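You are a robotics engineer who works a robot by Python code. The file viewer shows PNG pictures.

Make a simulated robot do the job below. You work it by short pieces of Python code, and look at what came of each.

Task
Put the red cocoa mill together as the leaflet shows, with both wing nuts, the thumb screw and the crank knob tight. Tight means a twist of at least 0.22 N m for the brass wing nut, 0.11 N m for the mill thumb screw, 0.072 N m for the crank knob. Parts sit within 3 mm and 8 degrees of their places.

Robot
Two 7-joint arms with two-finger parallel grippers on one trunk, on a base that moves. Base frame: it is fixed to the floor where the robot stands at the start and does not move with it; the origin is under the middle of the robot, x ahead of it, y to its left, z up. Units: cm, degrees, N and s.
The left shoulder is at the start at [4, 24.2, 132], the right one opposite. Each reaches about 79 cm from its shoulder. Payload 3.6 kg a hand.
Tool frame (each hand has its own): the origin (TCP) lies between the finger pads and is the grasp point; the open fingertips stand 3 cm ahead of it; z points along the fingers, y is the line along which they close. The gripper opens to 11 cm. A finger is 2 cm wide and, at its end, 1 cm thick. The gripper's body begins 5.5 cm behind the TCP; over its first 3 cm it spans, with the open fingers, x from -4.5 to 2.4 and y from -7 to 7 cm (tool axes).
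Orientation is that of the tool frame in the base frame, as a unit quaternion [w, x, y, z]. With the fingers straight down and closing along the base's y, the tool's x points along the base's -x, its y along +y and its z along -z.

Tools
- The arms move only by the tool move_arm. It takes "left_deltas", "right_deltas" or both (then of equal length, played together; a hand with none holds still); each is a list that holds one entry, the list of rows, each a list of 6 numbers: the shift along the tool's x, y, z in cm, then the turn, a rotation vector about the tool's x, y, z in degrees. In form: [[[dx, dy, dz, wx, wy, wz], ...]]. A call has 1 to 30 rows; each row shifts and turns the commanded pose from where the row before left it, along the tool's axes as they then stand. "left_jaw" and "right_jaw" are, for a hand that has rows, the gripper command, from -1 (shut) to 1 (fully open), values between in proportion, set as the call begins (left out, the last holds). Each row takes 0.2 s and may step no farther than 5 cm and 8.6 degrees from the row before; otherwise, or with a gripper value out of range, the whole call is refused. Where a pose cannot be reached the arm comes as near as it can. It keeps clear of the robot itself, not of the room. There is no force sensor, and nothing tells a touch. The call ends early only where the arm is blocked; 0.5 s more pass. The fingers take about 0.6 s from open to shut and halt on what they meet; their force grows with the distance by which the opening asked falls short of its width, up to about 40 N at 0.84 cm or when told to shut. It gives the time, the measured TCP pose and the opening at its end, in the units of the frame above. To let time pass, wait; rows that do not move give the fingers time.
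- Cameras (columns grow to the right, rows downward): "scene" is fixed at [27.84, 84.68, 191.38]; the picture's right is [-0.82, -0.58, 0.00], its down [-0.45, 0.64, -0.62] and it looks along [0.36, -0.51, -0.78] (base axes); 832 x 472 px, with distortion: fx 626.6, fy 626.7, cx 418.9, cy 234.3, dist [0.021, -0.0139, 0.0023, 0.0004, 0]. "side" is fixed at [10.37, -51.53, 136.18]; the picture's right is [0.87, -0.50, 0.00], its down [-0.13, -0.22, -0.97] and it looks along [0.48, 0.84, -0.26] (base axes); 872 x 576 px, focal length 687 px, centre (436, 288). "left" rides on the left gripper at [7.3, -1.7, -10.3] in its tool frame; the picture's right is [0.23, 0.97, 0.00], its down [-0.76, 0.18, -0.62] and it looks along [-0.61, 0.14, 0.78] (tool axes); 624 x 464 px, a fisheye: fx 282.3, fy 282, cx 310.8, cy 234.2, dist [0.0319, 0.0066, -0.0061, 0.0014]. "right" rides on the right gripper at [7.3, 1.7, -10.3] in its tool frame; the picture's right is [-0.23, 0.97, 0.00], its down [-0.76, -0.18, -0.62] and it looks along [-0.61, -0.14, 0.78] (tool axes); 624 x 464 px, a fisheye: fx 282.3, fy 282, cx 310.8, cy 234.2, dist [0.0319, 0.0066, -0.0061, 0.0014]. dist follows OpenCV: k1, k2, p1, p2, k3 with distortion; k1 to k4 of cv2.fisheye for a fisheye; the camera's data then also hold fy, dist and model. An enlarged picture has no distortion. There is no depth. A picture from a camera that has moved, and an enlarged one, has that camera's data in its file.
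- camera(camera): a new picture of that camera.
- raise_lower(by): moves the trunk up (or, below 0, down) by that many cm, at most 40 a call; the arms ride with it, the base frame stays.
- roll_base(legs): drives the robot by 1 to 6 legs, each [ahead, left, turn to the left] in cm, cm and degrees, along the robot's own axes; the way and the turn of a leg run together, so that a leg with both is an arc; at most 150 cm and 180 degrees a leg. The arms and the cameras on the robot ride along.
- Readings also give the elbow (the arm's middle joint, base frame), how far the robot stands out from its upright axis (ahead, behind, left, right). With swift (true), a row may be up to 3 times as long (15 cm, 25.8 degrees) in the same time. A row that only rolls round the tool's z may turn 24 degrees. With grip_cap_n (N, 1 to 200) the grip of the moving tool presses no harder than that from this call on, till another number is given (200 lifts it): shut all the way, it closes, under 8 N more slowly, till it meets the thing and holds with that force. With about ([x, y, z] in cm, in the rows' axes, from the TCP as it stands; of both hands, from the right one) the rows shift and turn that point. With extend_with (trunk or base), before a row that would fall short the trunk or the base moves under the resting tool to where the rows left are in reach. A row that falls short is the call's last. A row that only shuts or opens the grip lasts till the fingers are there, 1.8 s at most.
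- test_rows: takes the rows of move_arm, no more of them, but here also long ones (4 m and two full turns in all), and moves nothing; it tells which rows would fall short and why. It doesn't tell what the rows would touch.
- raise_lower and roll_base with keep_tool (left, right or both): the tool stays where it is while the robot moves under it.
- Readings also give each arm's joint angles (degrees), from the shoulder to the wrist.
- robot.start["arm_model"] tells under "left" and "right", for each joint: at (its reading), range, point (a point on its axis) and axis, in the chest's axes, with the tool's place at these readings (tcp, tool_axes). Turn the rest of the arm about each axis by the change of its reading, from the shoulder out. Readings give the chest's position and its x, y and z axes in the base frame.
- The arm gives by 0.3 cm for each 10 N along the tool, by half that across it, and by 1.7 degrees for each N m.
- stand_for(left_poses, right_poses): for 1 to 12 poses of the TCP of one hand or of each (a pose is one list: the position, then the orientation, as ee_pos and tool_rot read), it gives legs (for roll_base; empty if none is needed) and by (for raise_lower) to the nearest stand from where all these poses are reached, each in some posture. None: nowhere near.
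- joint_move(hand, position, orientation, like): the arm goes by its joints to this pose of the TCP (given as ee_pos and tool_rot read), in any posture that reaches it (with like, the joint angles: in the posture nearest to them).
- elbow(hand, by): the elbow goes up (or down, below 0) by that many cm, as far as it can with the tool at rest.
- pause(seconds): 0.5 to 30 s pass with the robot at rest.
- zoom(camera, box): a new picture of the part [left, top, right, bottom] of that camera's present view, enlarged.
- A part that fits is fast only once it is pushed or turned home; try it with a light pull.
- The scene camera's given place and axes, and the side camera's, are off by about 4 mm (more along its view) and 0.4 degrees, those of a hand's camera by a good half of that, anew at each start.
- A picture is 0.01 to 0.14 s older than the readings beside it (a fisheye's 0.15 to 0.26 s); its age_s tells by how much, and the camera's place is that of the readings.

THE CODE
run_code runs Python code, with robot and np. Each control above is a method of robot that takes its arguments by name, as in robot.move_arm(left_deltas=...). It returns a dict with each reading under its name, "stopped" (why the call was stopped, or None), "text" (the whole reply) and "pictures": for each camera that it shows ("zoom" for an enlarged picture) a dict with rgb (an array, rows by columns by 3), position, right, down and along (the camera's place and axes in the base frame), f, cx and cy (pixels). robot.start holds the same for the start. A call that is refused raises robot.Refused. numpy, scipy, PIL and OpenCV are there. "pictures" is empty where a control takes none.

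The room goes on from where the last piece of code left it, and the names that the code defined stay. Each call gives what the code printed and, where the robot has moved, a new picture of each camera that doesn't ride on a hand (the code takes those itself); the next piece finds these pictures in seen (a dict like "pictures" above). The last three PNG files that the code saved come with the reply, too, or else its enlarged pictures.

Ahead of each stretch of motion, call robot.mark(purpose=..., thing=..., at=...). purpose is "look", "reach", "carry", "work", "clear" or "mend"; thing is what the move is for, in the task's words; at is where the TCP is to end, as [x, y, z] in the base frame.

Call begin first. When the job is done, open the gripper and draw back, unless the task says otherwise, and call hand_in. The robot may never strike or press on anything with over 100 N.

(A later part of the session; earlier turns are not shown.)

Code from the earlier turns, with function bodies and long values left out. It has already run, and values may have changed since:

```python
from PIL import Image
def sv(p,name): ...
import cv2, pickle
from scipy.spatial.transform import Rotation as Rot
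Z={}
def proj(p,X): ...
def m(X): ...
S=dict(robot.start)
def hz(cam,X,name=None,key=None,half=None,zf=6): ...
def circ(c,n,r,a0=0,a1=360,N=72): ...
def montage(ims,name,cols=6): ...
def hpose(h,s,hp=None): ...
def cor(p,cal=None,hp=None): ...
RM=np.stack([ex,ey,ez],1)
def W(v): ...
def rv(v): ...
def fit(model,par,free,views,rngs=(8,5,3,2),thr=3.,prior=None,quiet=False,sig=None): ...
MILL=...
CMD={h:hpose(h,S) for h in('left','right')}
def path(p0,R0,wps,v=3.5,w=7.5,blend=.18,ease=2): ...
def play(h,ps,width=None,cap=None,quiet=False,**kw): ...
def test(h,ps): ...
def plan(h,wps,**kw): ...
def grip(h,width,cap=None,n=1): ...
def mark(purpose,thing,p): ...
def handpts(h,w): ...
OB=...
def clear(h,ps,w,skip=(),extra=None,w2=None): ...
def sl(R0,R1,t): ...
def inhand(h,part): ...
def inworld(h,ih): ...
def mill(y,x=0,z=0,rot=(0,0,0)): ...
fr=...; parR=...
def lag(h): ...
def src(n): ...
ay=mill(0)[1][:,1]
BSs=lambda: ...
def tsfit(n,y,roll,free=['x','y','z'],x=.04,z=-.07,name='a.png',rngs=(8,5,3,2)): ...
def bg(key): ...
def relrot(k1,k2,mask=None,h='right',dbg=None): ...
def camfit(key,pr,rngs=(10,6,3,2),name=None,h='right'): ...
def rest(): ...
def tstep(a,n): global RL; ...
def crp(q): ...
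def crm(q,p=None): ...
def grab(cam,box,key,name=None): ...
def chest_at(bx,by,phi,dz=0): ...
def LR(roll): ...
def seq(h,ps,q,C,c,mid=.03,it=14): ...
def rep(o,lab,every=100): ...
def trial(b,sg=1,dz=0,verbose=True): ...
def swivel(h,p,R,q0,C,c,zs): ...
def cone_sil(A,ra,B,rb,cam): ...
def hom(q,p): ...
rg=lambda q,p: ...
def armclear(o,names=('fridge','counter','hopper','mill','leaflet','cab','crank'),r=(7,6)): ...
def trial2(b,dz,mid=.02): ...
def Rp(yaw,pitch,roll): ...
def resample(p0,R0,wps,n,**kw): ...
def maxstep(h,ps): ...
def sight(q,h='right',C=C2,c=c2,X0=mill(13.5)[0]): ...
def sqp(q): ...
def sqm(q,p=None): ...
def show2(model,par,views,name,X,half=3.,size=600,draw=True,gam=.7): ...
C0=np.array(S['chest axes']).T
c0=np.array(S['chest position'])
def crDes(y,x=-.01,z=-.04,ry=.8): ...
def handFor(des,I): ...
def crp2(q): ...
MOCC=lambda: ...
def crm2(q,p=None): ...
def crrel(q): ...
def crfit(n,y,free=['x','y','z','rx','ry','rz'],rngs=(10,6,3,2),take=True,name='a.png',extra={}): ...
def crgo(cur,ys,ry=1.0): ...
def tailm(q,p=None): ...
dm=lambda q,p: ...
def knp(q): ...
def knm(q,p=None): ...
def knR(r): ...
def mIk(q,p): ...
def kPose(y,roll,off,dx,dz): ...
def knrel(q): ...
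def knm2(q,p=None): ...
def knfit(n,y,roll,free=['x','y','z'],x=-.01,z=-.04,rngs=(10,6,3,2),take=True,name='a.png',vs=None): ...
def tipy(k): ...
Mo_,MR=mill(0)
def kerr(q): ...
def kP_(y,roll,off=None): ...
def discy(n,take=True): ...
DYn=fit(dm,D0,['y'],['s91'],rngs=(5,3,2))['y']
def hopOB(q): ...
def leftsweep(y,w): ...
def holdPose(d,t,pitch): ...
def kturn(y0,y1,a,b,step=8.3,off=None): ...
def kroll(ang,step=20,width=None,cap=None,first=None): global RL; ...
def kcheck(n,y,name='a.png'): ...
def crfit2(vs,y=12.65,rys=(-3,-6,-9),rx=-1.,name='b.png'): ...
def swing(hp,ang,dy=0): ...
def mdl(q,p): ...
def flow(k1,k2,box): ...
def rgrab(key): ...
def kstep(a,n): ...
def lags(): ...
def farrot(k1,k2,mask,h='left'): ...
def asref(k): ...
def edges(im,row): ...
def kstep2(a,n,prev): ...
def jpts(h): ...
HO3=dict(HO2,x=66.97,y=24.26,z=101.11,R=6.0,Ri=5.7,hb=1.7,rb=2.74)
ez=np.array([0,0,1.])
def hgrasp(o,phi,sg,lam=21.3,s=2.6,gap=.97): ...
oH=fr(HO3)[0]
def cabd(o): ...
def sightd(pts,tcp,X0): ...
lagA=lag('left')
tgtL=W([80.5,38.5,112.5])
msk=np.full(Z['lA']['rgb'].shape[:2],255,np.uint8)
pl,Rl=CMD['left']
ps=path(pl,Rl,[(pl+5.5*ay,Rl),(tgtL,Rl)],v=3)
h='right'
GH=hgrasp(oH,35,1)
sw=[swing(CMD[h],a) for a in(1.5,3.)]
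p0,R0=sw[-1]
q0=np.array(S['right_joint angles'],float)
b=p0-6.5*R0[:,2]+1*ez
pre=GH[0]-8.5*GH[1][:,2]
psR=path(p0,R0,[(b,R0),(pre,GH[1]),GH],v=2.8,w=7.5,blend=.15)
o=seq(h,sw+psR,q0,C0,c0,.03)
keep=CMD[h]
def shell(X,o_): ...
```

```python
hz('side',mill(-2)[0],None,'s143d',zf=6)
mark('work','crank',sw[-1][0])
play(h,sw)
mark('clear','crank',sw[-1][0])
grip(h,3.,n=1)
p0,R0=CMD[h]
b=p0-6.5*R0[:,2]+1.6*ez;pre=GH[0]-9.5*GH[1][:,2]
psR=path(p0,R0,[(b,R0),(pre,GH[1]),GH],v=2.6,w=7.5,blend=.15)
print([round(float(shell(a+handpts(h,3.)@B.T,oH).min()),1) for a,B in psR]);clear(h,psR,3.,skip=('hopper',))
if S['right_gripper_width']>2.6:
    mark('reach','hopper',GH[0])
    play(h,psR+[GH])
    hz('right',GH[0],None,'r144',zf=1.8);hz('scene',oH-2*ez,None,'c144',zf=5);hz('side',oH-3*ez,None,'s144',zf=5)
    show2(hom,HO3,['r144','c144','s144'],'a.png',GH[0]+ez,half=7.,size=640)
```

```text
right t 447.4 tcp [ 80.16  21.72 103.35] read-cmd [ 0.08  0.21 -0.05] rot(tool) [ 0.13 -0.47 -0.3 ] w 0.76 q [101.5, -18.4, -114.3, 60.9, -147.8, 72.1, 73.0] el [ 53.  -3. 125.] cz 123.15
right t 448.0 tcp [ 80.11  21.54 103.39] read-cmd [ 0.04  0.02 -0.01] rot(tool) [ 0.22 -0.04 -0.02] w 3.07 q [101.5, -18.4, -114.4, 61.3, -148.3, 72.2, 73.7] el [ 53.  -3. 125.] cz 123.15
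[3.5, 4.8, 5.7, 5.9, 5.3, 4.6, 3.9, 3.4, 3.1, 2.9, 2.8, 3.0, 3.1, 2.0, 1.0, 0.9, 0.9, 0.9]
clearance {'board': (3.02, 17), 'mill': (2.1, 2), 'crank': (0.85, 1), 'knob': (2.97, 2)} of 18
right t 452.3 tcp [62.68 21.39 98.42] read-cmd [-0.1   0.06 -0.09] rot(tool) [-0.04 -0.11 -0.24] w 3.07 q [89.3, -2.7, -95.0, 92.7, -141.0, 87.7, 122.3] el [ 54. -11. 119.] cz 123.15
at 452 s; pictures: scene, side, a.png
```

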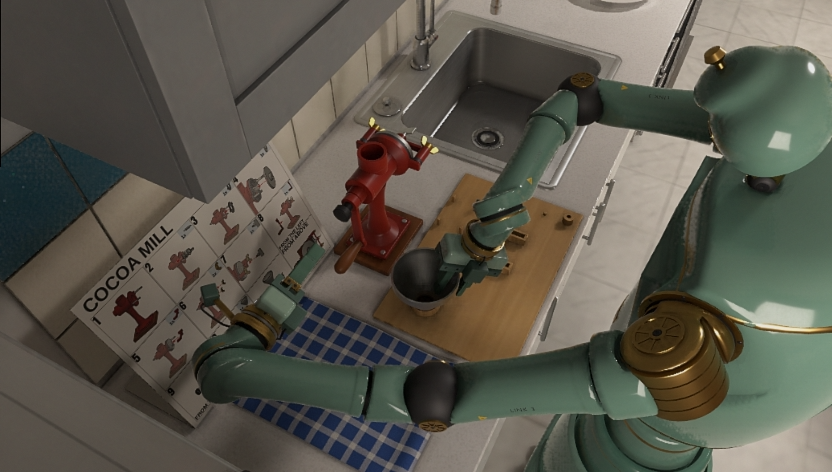

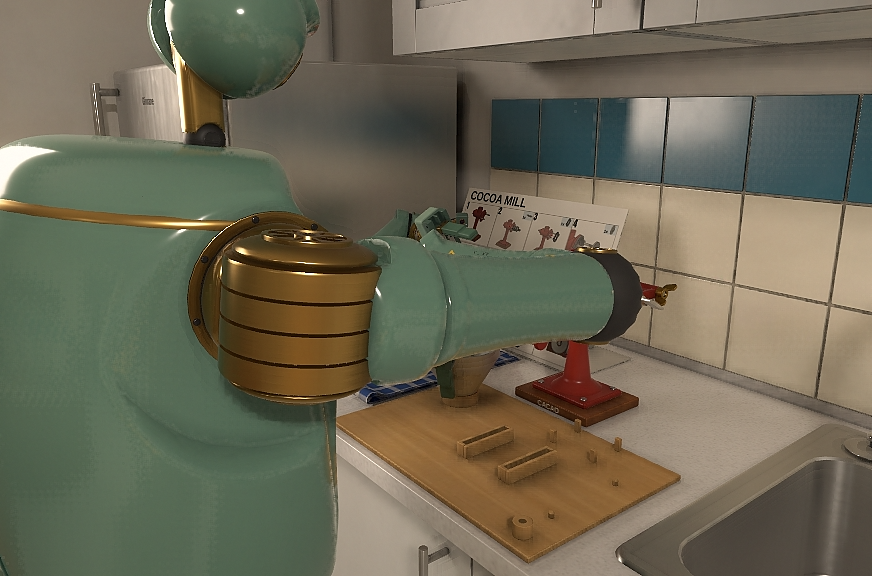

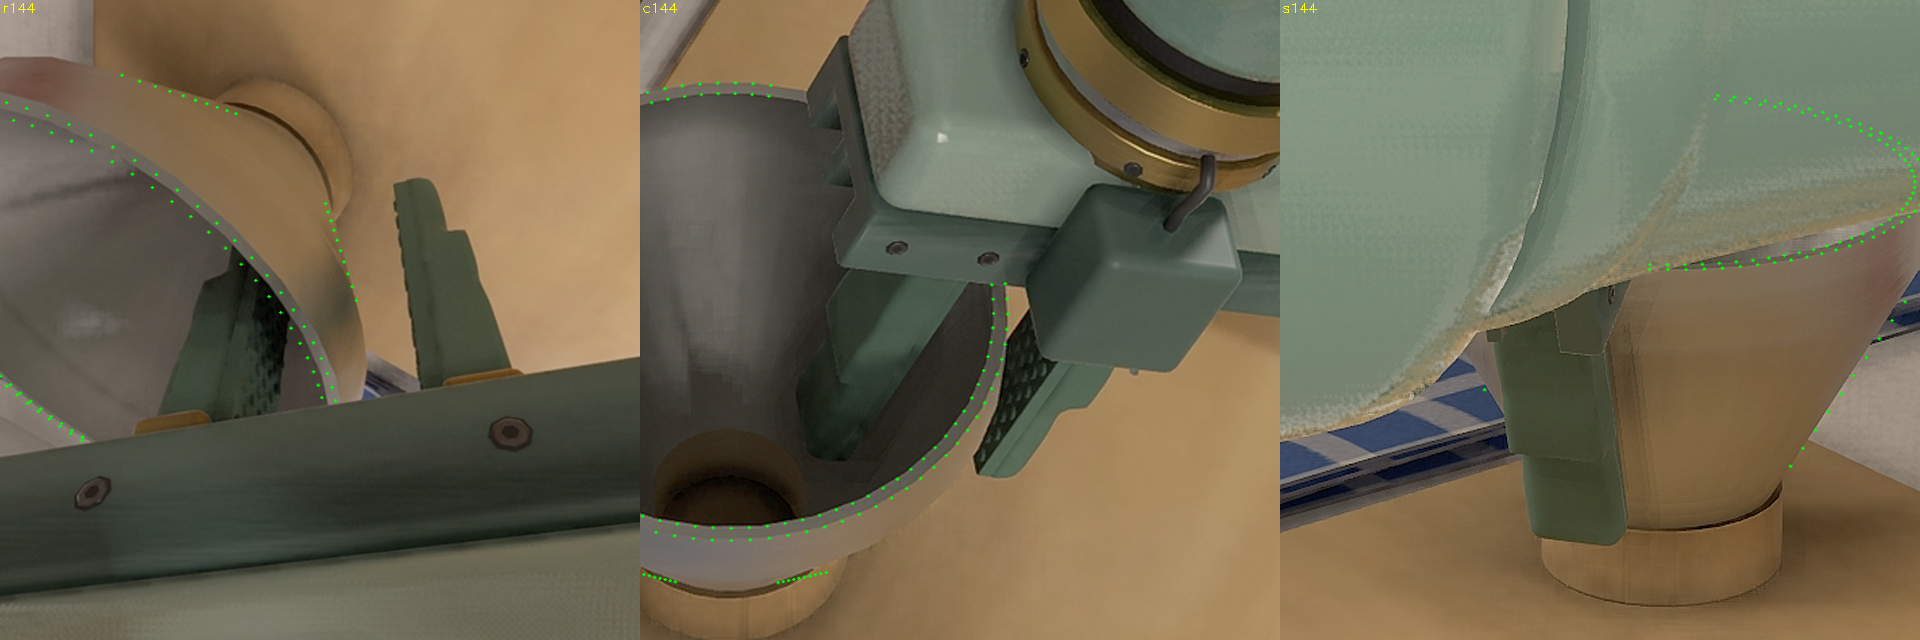

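```python
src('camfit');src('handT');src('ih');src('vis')
hz('right',oH-2*ez,None,'r144b',zf=1.35)
def hom2(q,p):
    o,R=fr(q);d=-R[:,2]
    return hom(q,p)
qh=fit(hom,dict(HO3),['x','y','z'],['r144b'],rngs=(8,5,3,2))
qh2=fit(hom,dict(qh),['x','y','z','rx','ry'],['r144b'],rngs=(3,2),prior=dict(rx=.5,ry=.5))
for q in(HO3,qh,qh2):
    p_,R_=hpose(h,Z['r144b']['S']);o_,Rq=fr(q);print((R_.T@(o_-p_)).round(3),(R_.T@Rq[:,2]).round(4))
print('want',(GH[1].T@(oH-GH[0])).round(3),(GH[1].T@ez).round(4))
show2(hom,qh2,['r144b'],'a.png',oH-2*ez,half=9,size=900)
```

```text
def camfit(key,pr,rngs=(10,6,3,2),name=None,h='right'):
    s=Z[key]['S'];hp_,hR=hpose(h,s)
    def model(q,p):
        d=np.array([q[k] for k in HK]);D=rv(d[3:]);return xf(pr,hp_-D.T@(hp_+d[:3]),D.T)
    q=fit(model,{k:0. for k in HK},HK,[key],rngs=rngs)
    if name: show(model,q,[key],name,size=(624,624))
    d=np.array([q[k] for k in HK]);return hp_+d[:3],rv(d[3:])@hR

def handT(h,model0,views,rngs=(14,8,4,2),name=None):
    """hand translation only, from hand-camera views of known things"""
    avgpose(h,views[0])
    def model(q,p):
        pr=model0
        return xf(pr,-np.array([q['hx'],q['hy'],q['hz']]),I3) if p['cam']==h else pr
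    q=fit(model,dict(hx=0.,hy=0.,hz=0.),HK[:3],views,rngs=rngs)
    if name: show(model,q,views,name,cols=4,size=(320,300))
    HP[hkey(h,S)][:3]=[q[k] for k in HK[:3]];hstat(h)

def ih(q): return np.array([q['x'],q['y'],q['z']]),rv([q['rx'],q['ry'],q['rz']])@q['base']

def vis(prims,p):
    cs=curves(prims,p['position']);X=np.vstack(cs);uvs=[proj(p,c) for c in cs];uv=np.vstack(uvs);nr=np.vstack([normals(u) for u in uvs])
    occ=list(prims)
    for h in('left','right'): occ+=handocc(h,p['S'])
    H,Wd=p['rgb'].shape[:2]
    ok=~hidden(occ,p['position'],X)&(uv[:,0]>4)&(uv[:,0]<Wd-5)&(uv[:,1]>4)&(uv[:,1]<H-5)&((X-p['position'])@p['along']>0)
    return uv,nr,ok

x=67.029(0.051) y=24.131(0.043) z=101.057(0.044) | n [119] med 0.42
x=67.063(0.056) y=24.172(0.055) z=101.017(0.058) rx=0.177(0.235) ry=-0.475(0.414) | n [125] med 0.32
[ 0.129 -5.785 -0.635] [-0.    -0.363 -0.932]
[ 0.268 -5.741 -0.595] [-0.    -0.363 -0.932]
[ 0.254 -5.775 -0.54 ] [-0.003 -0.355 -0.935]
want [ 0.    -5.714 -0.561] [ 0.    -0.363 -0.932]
at 452 s; pictures: a.png
```

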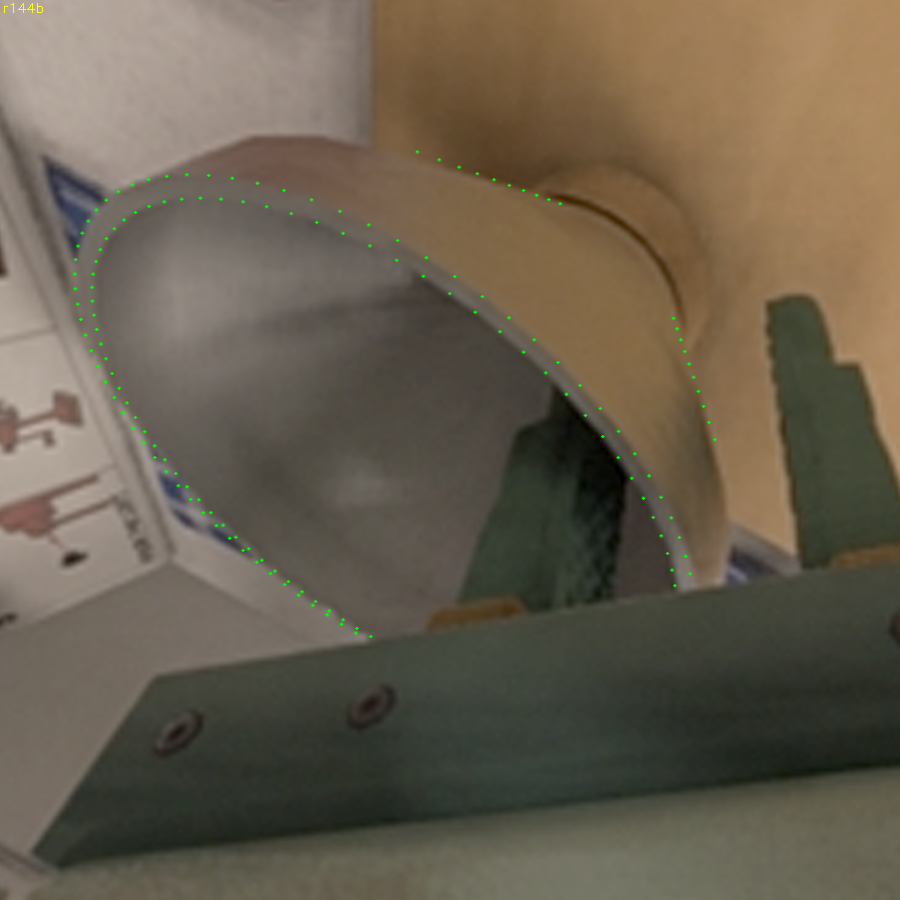

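```python
g=(CMD[h][0]+CMD[h][1]@np.array([.22,-.04,0]),CMD[h][1])
mark('reach','hopper',g[0])
play(h,[g]*5,0,cap=60)
hz('right',oH-2*ez,None,'r145',zf=1.35);hz('scene',oH-2*ez,None,'c145',zf=5);hz('side',oH-3*ez,None,'s145',zf=5)
qh=fit(hom,dict(HO3),['x','y','z','rx','ry'],['c145','r145'],rngs=(8,5,3,2),prior=dict(rx=2,ry=2))
show2(hom,qh,['r145','c145','s145'],'a.png',oH-2*ez,half=8,size=640)
```

```text
right t 453.4 tcp [63.   21.49 98.92] read-cmd [0.06 0.32 0.39] rot(tool) [ 1.87 -0.39  0.  ] w 0.76 q [89.2, -1.9, -94.7, 93.6, -142.2, 86.7, 123.1] el [ 54. -12. 119.] cz 123.15
x=67.106(0.008) y=24.481(0.010) z=101.251(0.013) rx=-1.857(0.128) ry=1.668(0.129) | n [156, 111] med 0.34
at 453 s; pictures: scene, side, a.png
```

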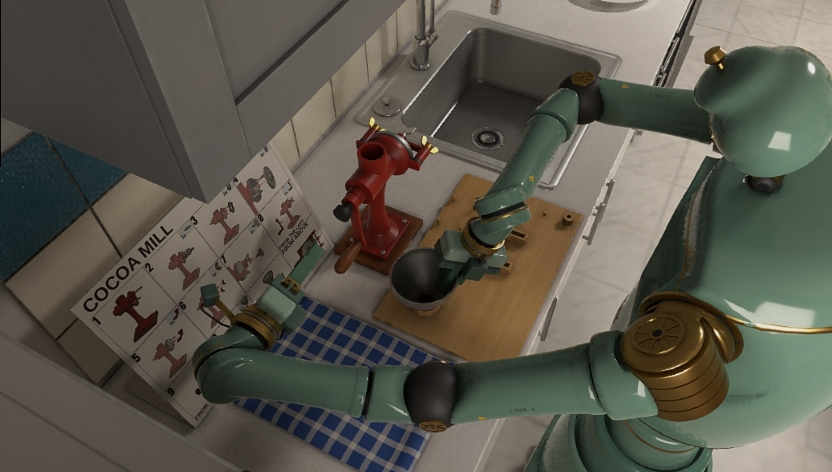

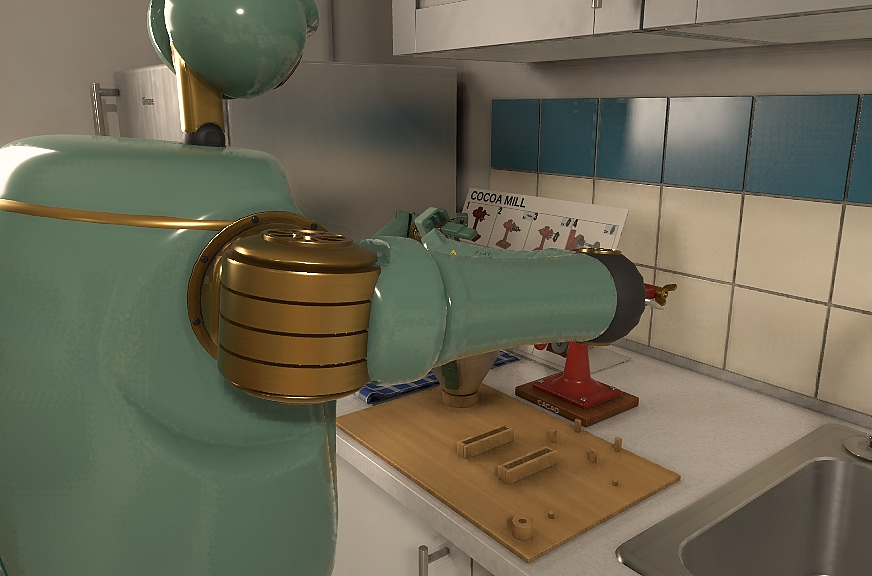

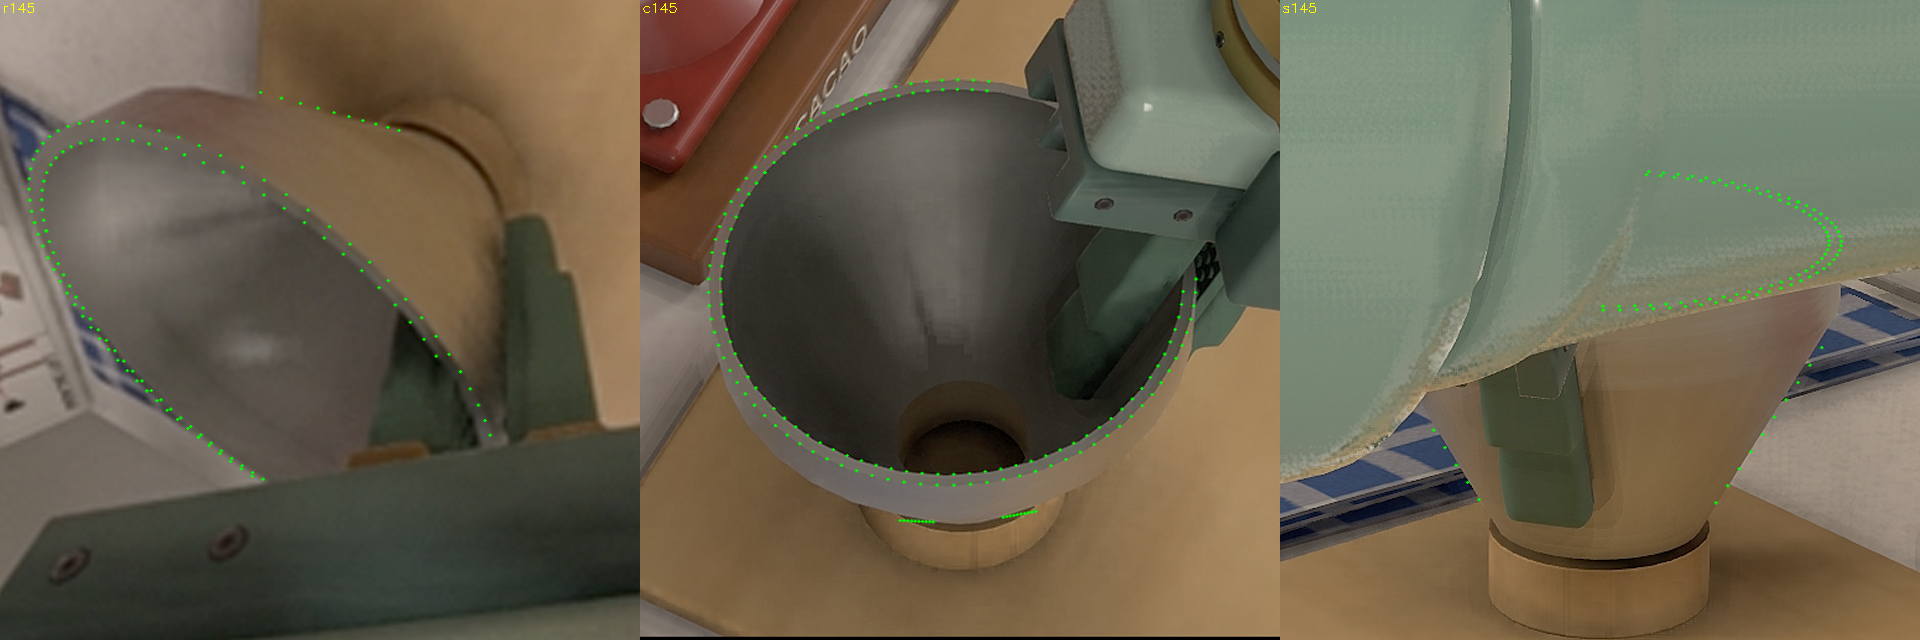

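```python
def hoIn(key,q0,rngs=(8,5,3,2),model=None):
    q=fit(model or hom,dict(q0),['x','y','z','rx','ry'],[key],rngs=rngs,prior=dict(rx=4,ry=4),quiet=True)
    p_,R_=hpose('right',Z[key]['S']);o_,Rq=fr(q);a=R_.T@Rq[:,2]
    print('in hand o',(R_.T@(o_-p_)).round(3),'lean %.2f side %.2f'%(np.degrees(np.arctan2(-a[1],-a[2])),np.degrees(np.arcsin(a[0]))));return q,(R_.T@(o_-p_),a)
q1,I1=hoIn('r145',qh)
q0_,I0=hoIn('r144b',qh2)
qf=fit(hom,dict(qh),['x','y','z','rx','ry'],['c145','s145'],rngs=(5,3,2),prior=dict(rx=2,ry=2))
# wall profile in the tool frame
o_,a=I1;u_=np.array([0,1.,0]);u_=u_-a*(u_@a);u_/=np.linalg.norm(u_)
for lab,r,d in(('in top',5.612,0),('out top',6,0),('out kink',6,1.7),('in kink',5.612,1.7),('in 5',3.68,5.0),('out5',4.11,5.0)):
    print(lab,(o_+r*u_-d*a).round(2))
hz('right',CMD[h][0]-1*CMD[h][1][:,2],'a.png','r145z',zf=4)
hz('scene',CMD[h][0]-1*CMD[h][1][:,2],'b.png','c145z',zf=8)
```

```text
in hand o [-0.036 -5.985  0.244] lean 23.09 side -2.32
in hand o [ 0.488 -5.802 -0.771] lean 22.76 side -0.36
x=67.107(0.007) y=24.475(0.010) z=101.239(0.014) rx=-1.939(0.138) ry=1.764(0.141) | n [155, 34] med 0.30
in top [-0.13 -0.82 -1.95]
out top [-0.14 -0.47 -2.11]
out kink [-0.07  0.2  -0.54]
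in kink [-0.06 -0.16 -0.39]
in 5 [ 0.1  -0.64  3.4 ]
out5 [ 0.1  -0.24  3.23]
at 453 s; pictures: a.png, b.png
```

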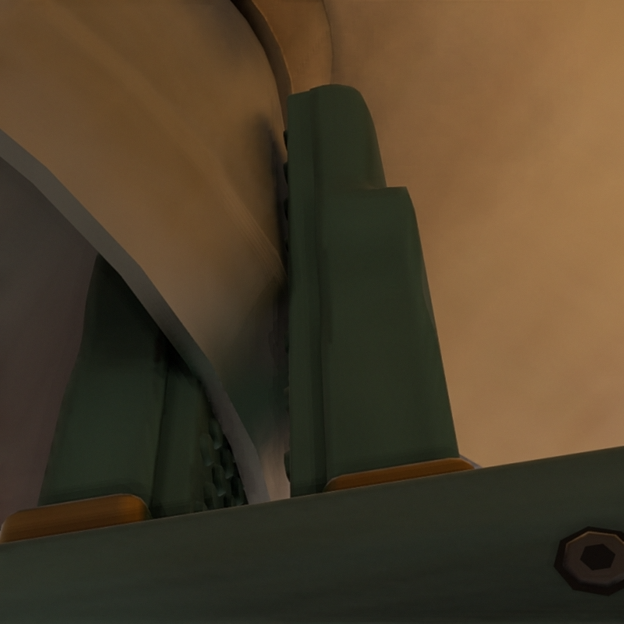

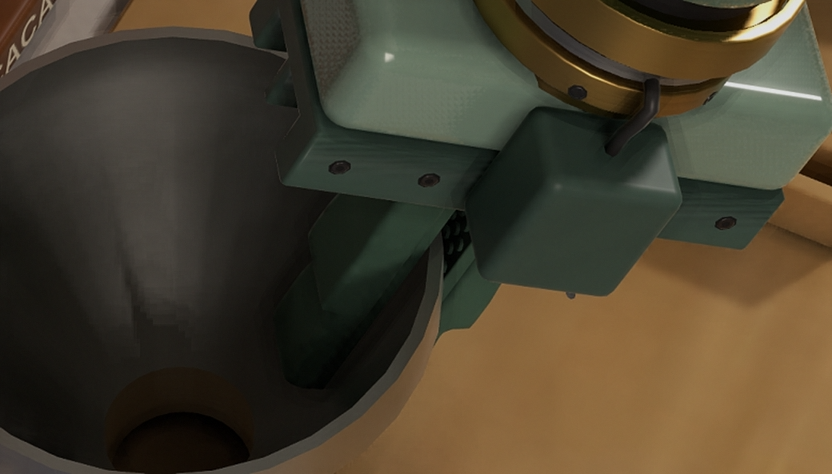

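```python
def prof(q,key):
    p_,R_=hpose('right',Z[key]['S']);o_,Rq=fr(q);a=R_.T@Rq[:,2];o_=R_.T@(o_-p_)
    print('o',o_.round(3),'lean %.2f side %.2f'%(np.degrees(np.arctan2(-a[1],-a[2])),np.degrees(np.arcsin(a[0]))))
    u_=np.array([0,1.,0]);u_=u_-a*(u_@a);u_/=np.linalg.norm(u_)
    print({lab:(o_+r*u_-d*a)[1:].round(2).tolist() for lab,r,d in(('in top',5.612,0),('out top',6,0),('out kink',6,1.7),('in4',np.sqrt((5.7-.572*2.3)**2-1),4.0),('in5',3.68,5.0),('out5',4.11,5.0))})
prof(qf,'r145');prof(qh,'r145');prof(HO3,'r144b')
# check the hand pose against the ring and the board in the hand camera
print(Z['r145']['S']['right_ee_pos'],S['right_gripper_width'])
def pads(q,p):
    p_,R_=hpose('right',p['S']);w=p['S']['right_gripper_width']/2;out=[]
    for s in(1,-1):
        c=np.array([[1,s*w,-4],[1,s*w,3],[-1,s*w,3],[-1,s*w,-4]]);
        out.append(('poly',np.vstack([np.linspace(c[i],c[i+1],15) for i in range(3)])@R_.T+p_))
    return out
ims=[]
for k in('r145z','c145z'):
    p=cor(k);im=(255*(p['rgb']/255.)**.55).astype(np.uint8).copy()
    for j,pr in enumerate(pads(0,p)+hom(qh,p)[:2]+[('poly',circ(fr(qh)[0]-1.7*fr(qh)[1][:,2],fr(qh)[1][:,2],6.,N=96))]):
        for a in proj(p,pr[1]): cv2.circle(im,(int(a[0]),int(a[1])),2,[(255,0,0),(255,255,0),(0,255,0),(0,255,0),(0,255,255)][j],-1)
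    Image.fromarray(im).save(k+'.png')
```

```text
o [-0.092 -5.583 -0.133] lean 25.73 side -0.94
{'in top': [-0.53, -2.57], 'out top': [-0.18, -2.74], 'out kink': [0.56, -1.21], 'in4': [-0.0, 1.62], 'in5': [-0.1, 2.77], 'out5': [0.29, 2.59]}
o [-0.097 -5.591 -0.142] lean 25.60 side -0.92
{'in top': [-0.53, -2.57], 'out top': [-0.18, -2.73], 'out kink': [0.55, -1.2], 'in4': [-0.01, 1.62], 'in5': [-0.11, 2.78], 'out5': [0.28, 2.59]}
o [ 0.129 -5.785 -0.635] lean 21.26 side -0.02
{'in top': [-0.55, -2.67], 'out top': [-0.19, -2.81], 'out kink': [0.42, -1.23], 'in4': [-0.36, 1.54], 'in5': [-0.54, 2.69], 'out5': [-0.14, 2.53]}
[59.73, 29.37, 98.92] 0.76
at 453 s; pictures: r145z.png, c145z.png
```

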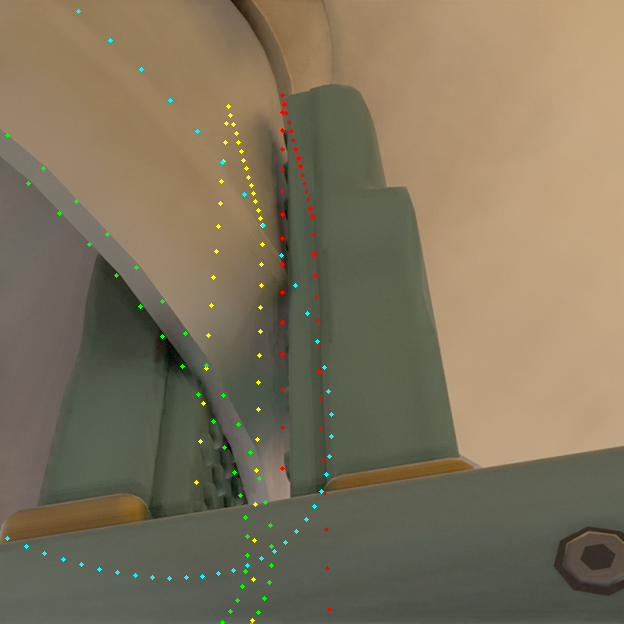

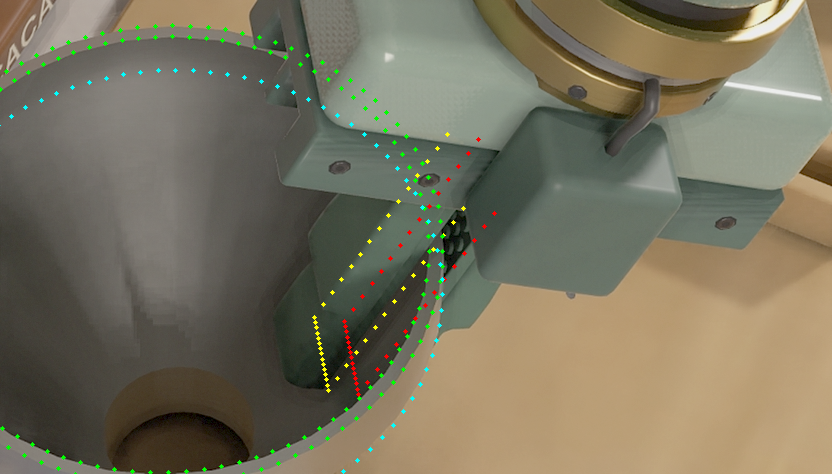

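```python
def upright(part,o,yaw=0):
    a=part[1][:,2];c=np.cross(a,ez);D=rv(np.degrees(np.arcsin(np.linalg.norm(c)))*c/max(np.linalg.norm(c),1e-9));return np.array(o,float),rv([0,0,yaw])@D@part[1]
cur=fr(qf);IHo=inhand(h,cur)
def handH(des,I=None):
    I=I or IHo;R=des[1]@I[1].T;return des[0]-R@I[0],R
d0=upright(cur,oH+.15*ez);g1=handH(d0);g2=(g1[0]+3.2*ez,g1[1])
print(m(g1[0]-CMD[h][0]).round(2),np.degrees(Rot.from_matrix(CMD[h][1].T@g1[1]).as_rotvec()).round(2))
ps=[sl(CMD[h],g1,t) for t in(.35,.75)] if False else path(*CMD[h],[g1],v=.5,w=2.2,ease=0)
ps+=[(g1[0]+z*ez,g1[1]) for z in(.25,.65,1.2,1.9,2.6,3.2,3.2)]
mark('carry','hopper',g2[0])
play(h,ps)
X=oH+3.3*ez
hz('right',X-2*ez,None,'r146',zf=1.35);hz('scene',X-3*ez,None,'c146',zf=5);hz('side',X-5*ez,None,'s146',zf=5)
qh=fit(hom,dict(HO3,z=HO3['z']+3.3),['x','y','z','rx','ry'],['c146','r146'],rngs=(10,6,3,2),prior=dict(rx=2,ry=2));prof(qh,'r146')
show2(hom,qh,['r146','c146','s146'],'a.png',X-4*ez,half=8,size=640)
```

```text
[0.   0.19 0.19] [ 4.43 -0.93  0.21]
right t 455.6 tcp [ 62.95  21.37 102.03] read-cmd [0.02 0.02 0.11] rot(tool) [-0.32 -0.21 -0.24] w 0.69 q [91.6, -0.5, -92.1, 97.0, -141.9, 87.9, 123.8] el [ 54. -12. 120.] cz 123.15
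x=66.862(0.007) y=24.458(0.010) z=104.463(0.014) rx=-0.805(0.118) ry=0.504(0.124) | n [154, 97] med 0.35
o [-0.287 -5.536 -0.058] lean 26.29 side -1.39
{'in top': [-0.5, -2.54], 'out top': [-0.16, -2.71], 'out kink': [0.6, -1.19], 'in4': [0.06, 1.64], 'in5': [-0.02, 2.79], 'out5': [0.36, 2.6]}
at 456 s; pictures: scene, side, a.png
```

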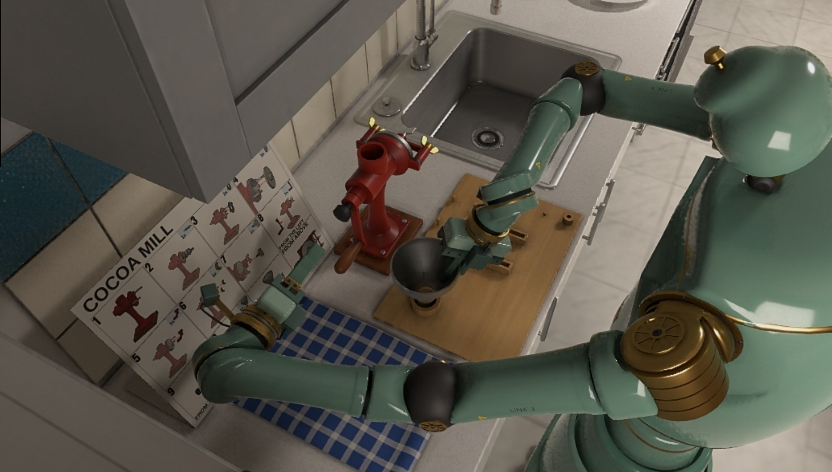

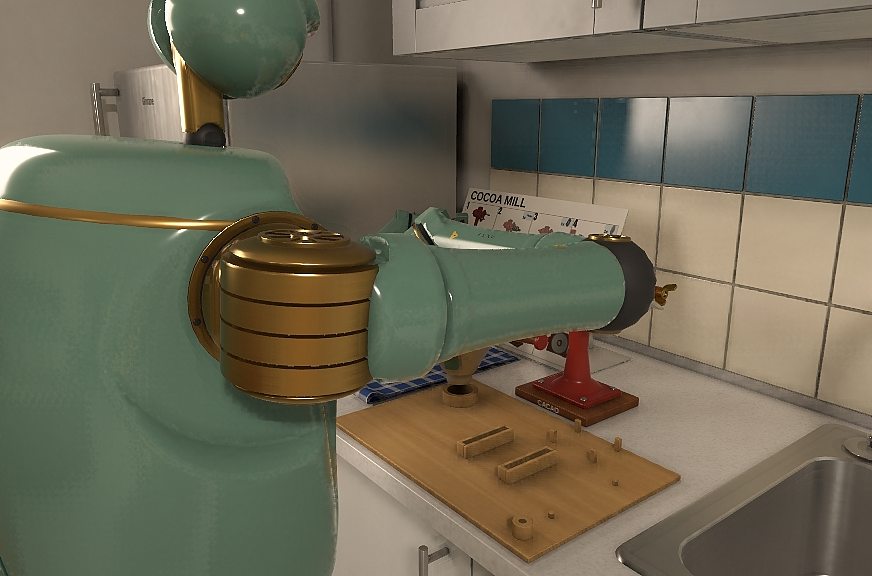

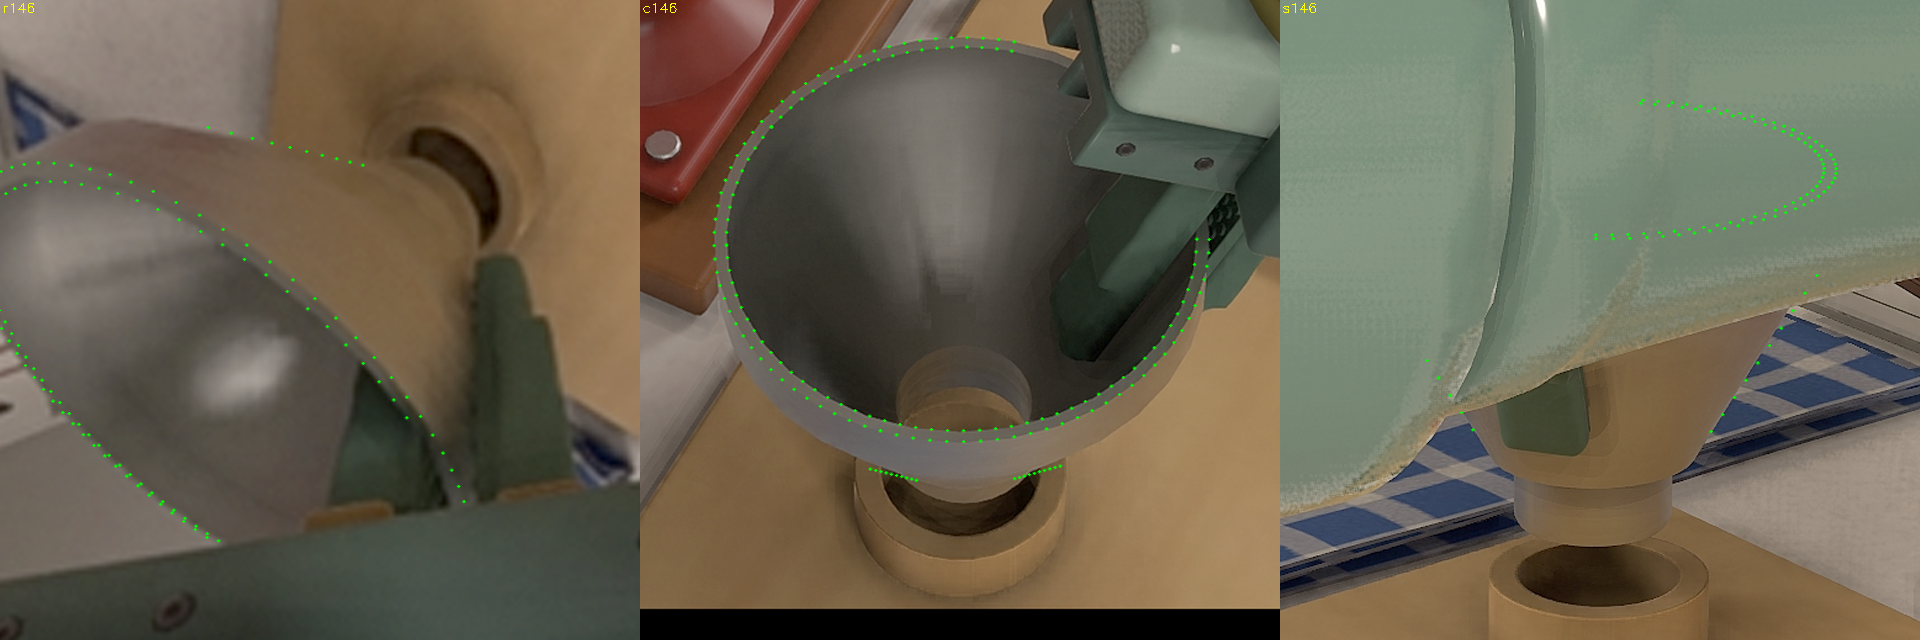

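```python
hz('side',oH-4.5*ez,None,'s146z',zf=8)
def hom3(q,p):
    o,R=fr(q);d=-R[:,2]
    pr=[('poly',circ(o,R[:,2],q['R'],N=96)),('poly',circ(o,R[:,2],q['Ri'],N=96))]
    pr+=cone_sil(o+d*q['hb'],q['R'],o+d*q['dc'],q['rb'],p['position'])
    pr+=[('cyl',o+d*q['dc'],o+d*(q['dc']+q['ls']),q['rs'],'1s'),('cyl',o+d*(q['dc']-.05),o+d*q['dc'],q['rb'],'1')]
    return pr
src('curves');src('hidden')
q=dict(qh,dc=7.65,ls=1.6,rs=1.98,rb=2.5)
q3=fit(hom3,q,['x','y','z','rx','ry','dc','ls','rs','rb'],['c146','s146z','r146'],rngs=(10,6,3,2),prior=dict(rx=2,ry=2))
show2(hom3,q3,['s146z','c146'],'a.png',oH-4.3*ez,half=4.5,size=800)
```

```text
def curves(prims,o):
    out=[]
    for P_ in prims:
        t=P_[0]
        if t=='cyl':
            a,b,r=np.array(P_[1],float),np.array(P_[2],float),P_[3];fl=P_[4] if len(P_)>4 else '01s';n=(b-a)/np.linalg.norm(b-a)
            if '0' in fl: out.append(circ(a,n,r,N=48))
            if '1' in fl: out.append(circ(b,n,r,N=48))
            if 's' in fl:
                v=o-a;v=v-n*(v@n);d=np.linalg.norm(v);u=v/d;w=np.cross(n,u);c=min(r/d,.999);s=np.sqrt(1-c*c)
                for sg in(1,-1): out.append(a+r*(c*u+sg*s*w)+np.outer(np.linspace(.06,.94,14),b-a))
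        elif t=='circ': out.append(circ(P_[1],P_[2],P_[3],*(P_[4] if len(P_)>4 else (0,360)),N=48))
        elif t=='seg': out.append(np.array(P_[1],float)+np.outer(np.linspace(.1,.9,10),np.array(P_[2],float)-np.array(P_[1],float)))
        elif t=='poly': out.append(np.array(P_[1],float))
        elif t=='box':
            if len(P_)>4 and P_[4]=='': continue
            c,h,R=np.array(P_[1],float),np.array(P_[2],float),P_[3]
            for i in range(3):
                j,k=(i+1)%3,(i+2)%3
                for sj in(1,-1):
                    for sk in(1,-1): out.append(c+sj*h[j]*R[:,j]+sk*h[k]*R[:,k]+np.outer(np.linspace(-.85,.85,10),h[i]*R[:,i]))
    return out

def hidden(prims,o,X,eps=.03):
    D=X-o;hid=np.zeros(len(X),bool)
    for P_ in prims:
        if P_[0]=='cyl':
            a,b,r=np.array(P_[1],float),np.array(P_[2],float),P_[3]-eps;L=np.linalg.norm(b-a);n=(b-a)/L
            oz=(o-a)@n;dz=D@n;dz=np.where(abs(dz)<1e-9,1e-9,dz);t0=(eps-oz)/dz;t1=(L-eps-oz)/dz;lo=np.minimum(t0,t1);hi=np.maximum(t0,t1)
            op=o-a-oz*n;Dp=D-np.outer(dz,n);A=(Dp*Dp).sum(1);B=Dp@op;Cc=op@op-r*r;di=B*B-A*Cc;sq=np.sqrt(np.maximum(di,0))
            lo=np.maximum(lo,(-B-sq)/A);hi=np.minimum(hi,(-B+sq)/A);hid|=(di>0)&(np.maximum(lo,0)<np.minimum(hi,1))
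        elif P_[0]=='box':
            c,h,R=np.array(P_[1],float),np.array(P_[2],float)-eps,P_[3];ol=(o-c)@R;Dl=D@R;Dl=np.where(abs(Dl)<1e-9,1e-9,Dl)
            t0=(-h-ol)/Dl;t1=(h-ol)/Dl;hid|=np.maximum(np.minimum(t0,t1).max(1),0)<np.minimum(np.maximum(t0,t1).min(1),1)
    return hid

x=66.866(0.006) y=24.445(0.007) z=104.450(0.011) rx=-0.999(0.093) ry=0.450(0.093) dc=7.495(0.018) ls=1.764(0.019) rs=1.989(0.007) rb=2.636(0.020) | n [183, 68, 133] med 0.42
at 456 s; pictures: a.png
```

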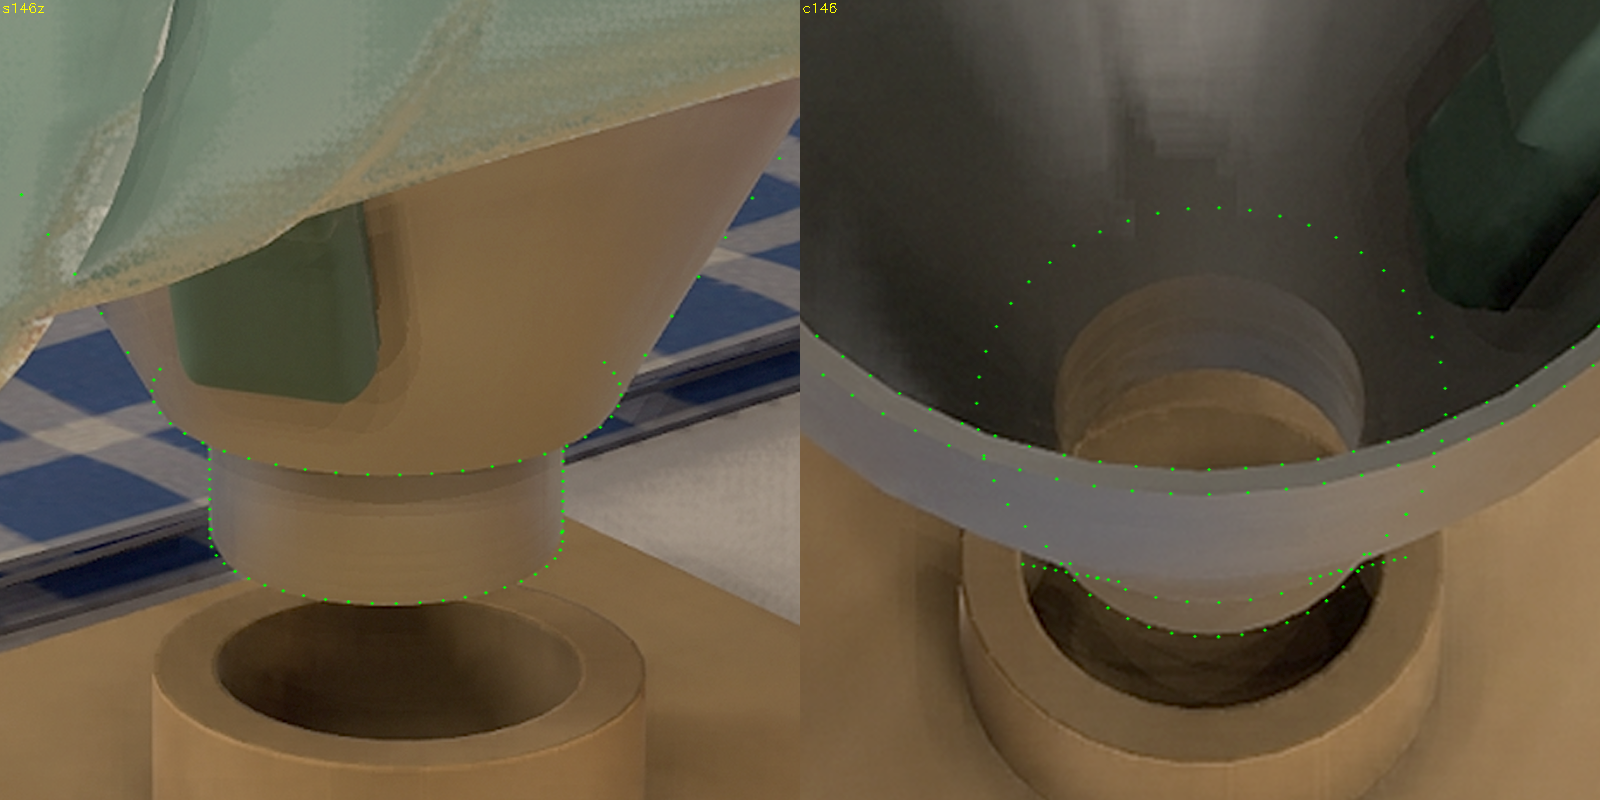

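```python
HQ=dict(q3,dc=7.5,ls=1.8,rs=2.0,rb=2.62)
cur=fr(q3);IHo=inhand(h,cur)
oN=mill(MILL['ny'],0,MILL['nz']+7.5)[0]
hov=handH(upright(cur,oN+2.6*ez,-20))
w1=handH(upright(cur,W([68.5,22.8,117]),-8));w2=handH(upright(cur,W([74.5,18.6,125.8]),-15))
psC=plan(h,[w1,w2,hov],v=2.4,w=5,blend=.3,ease=3)
hp_=np.vstack([circ((0,0,-d),(0,0,1),r,N=32) for r,d in((6,0),(6,1.7),(4.9,3.6),(3.8,5.5),(2.62,7.5),(2,8.4),(2,9.3))]+[np.array([[0,0,-9.3]])])
ext=IHo[0]+hp_@IHo[1].T
clear(h,psC,.8,skip=('hopper',),extra=ext)
o=seq(h,psC,np.array(S['right_joint angles'],float),C0,c0,.03);rep(o,'carry');armclear(o,names=('counter','mill','leaflet','cab','crank'));print('cab',cabd(o),len(psC),maxstep(h,psC))
print(np.array([m(a+B@IHo[0]) for a,B in psC]).round(1))
test(h,psC)
```

```text
clearance {'board': (3.57, 0), 'cab': (0.99, 16), 'mill': (0.77, 16), 'ring': (3.88, 16)} of 17
carry maxerr 0.00 end [ 117.   -1.  -90.   61. -116.   94.  104.] el [ 52. -12. 134.] elymax -12 min [  93.   -1.  -93.   61. -141.   87.  104.] max [ 118.    1.  -86.   97. -116.   97.  126.]
    arm clear {'cab': 0.2}
cab 2.6 17 (np.float64(2.33), np.float64(1.46))
[[ 66.9  24.3 104.9]
 [ 67.1  24.2 106.1]
 [ 67.3  24.  107.8]
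 [ 67.6  23.7 110.2]
 [ 67.9  23.4 112.5]
 [ 68.4  23.  114.7]
 [ 69.   22.5 116.9]
 [ 70.   21.8 118.9]
 [ 71.1  21.  120.8]
 [ 72.4  20.1 122.6]
 [ 73.8  19.2 124.1]
 [ 75.4  18.2 125. ]
 [ 77.3  17.1 125.4]
 [ 79.4  16.  125.4]
 [ 81.   15.1 125.4]
 [ 82.   14.5 125.3]
 [ 82.5  14.3 125.2]]
17 rows: every row is in reach
at 456 s; pictures: scene, side
```

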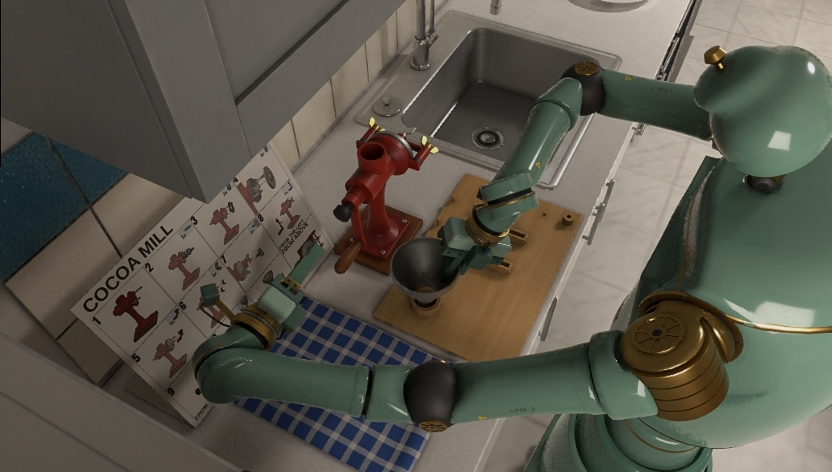

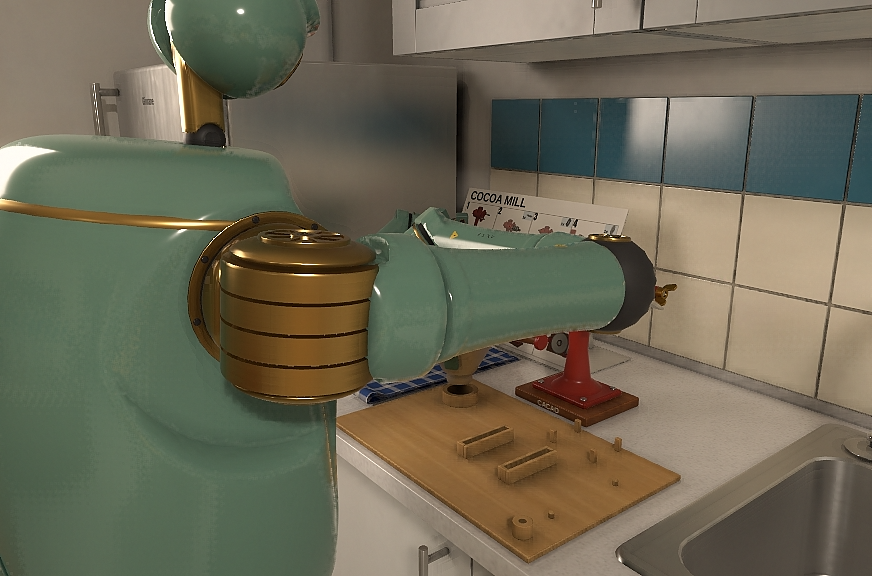

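```python
mark('carry','hopper',hov[0])
play(h,psC+[hov])
def NECK():
    n0=mill(MILL['ny'],0,2.9)[0];n1=mill(MILL['ny'],0,MILL['nz'])[0]
    return [('cyl',n0,n1,MILL['no'],'1s'),('circ',n1,MR[:,2],MILL['ni'])]
def hom4(q,p):
    o,R=fr(q);d=-R[:,2]
    pr=[('poly',circ(o,R[:,2],q['R'],N=96)),('poly',circ(o,R[:,2],q['Ri'],N=96))]
    pr+=cone_sil(o+d*q['hb'],q['R'],o+d*q['dc'],q['rb'],p['position'])
    pr+=[('cyl',o+d*q['dc'],o+d*(q['dc']+q['ls']),q['rs'],'1s'),('cyl',o+d*.05,o+d*q['hb'],q['R']-.02,'')][:1]
    pr+=[('cyl',o+d*(q['dc']-.6),o+d*q['dc'],q['rb'],'1')]
    pr+=[('cyl',o+d*a,o+d*(a+.5),6.-(a+.5-1.7)*.583,'') for a in np.arange(1.7,6.8,.5)]
    return pr
def hlook(n):
    X=mill(MILL['ny'],0,MILL['nz'])[0]
    hz('scene',X+5*ez,None,f'c{n}',zf=5);hz('side',X+1*ez,None,f's{n}',zf=6);hz('right',X+5*ez,None,f'r{n}',zf=1.35)
hlook(147)
p_,R_=inworld(h,IHo);q=parR(HQ,p_,R_,RM.T@upright((p_,R_),p_)[1]);q.update(rz=0.)
show2(lambda q,p:hom4(q,p)+NECK(),q,['r147','c147','s147'],'a.png',oN-3*ez,half=8,size=640)
```

```text
right t 459.6 tcp [ 77.97  12.77 122.59] read-cmd [ 0.12  0.02 -0.15] rot(tool) [ 0.08 -0.03  0.03] w 0.69 q [112.9, -0.9, -82.3, 61.4, -126.5, 100.7, 101.3] el [ 53. -12. 132.] cz 123.15
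at 460 s; pictures: scene, side, a.png
```

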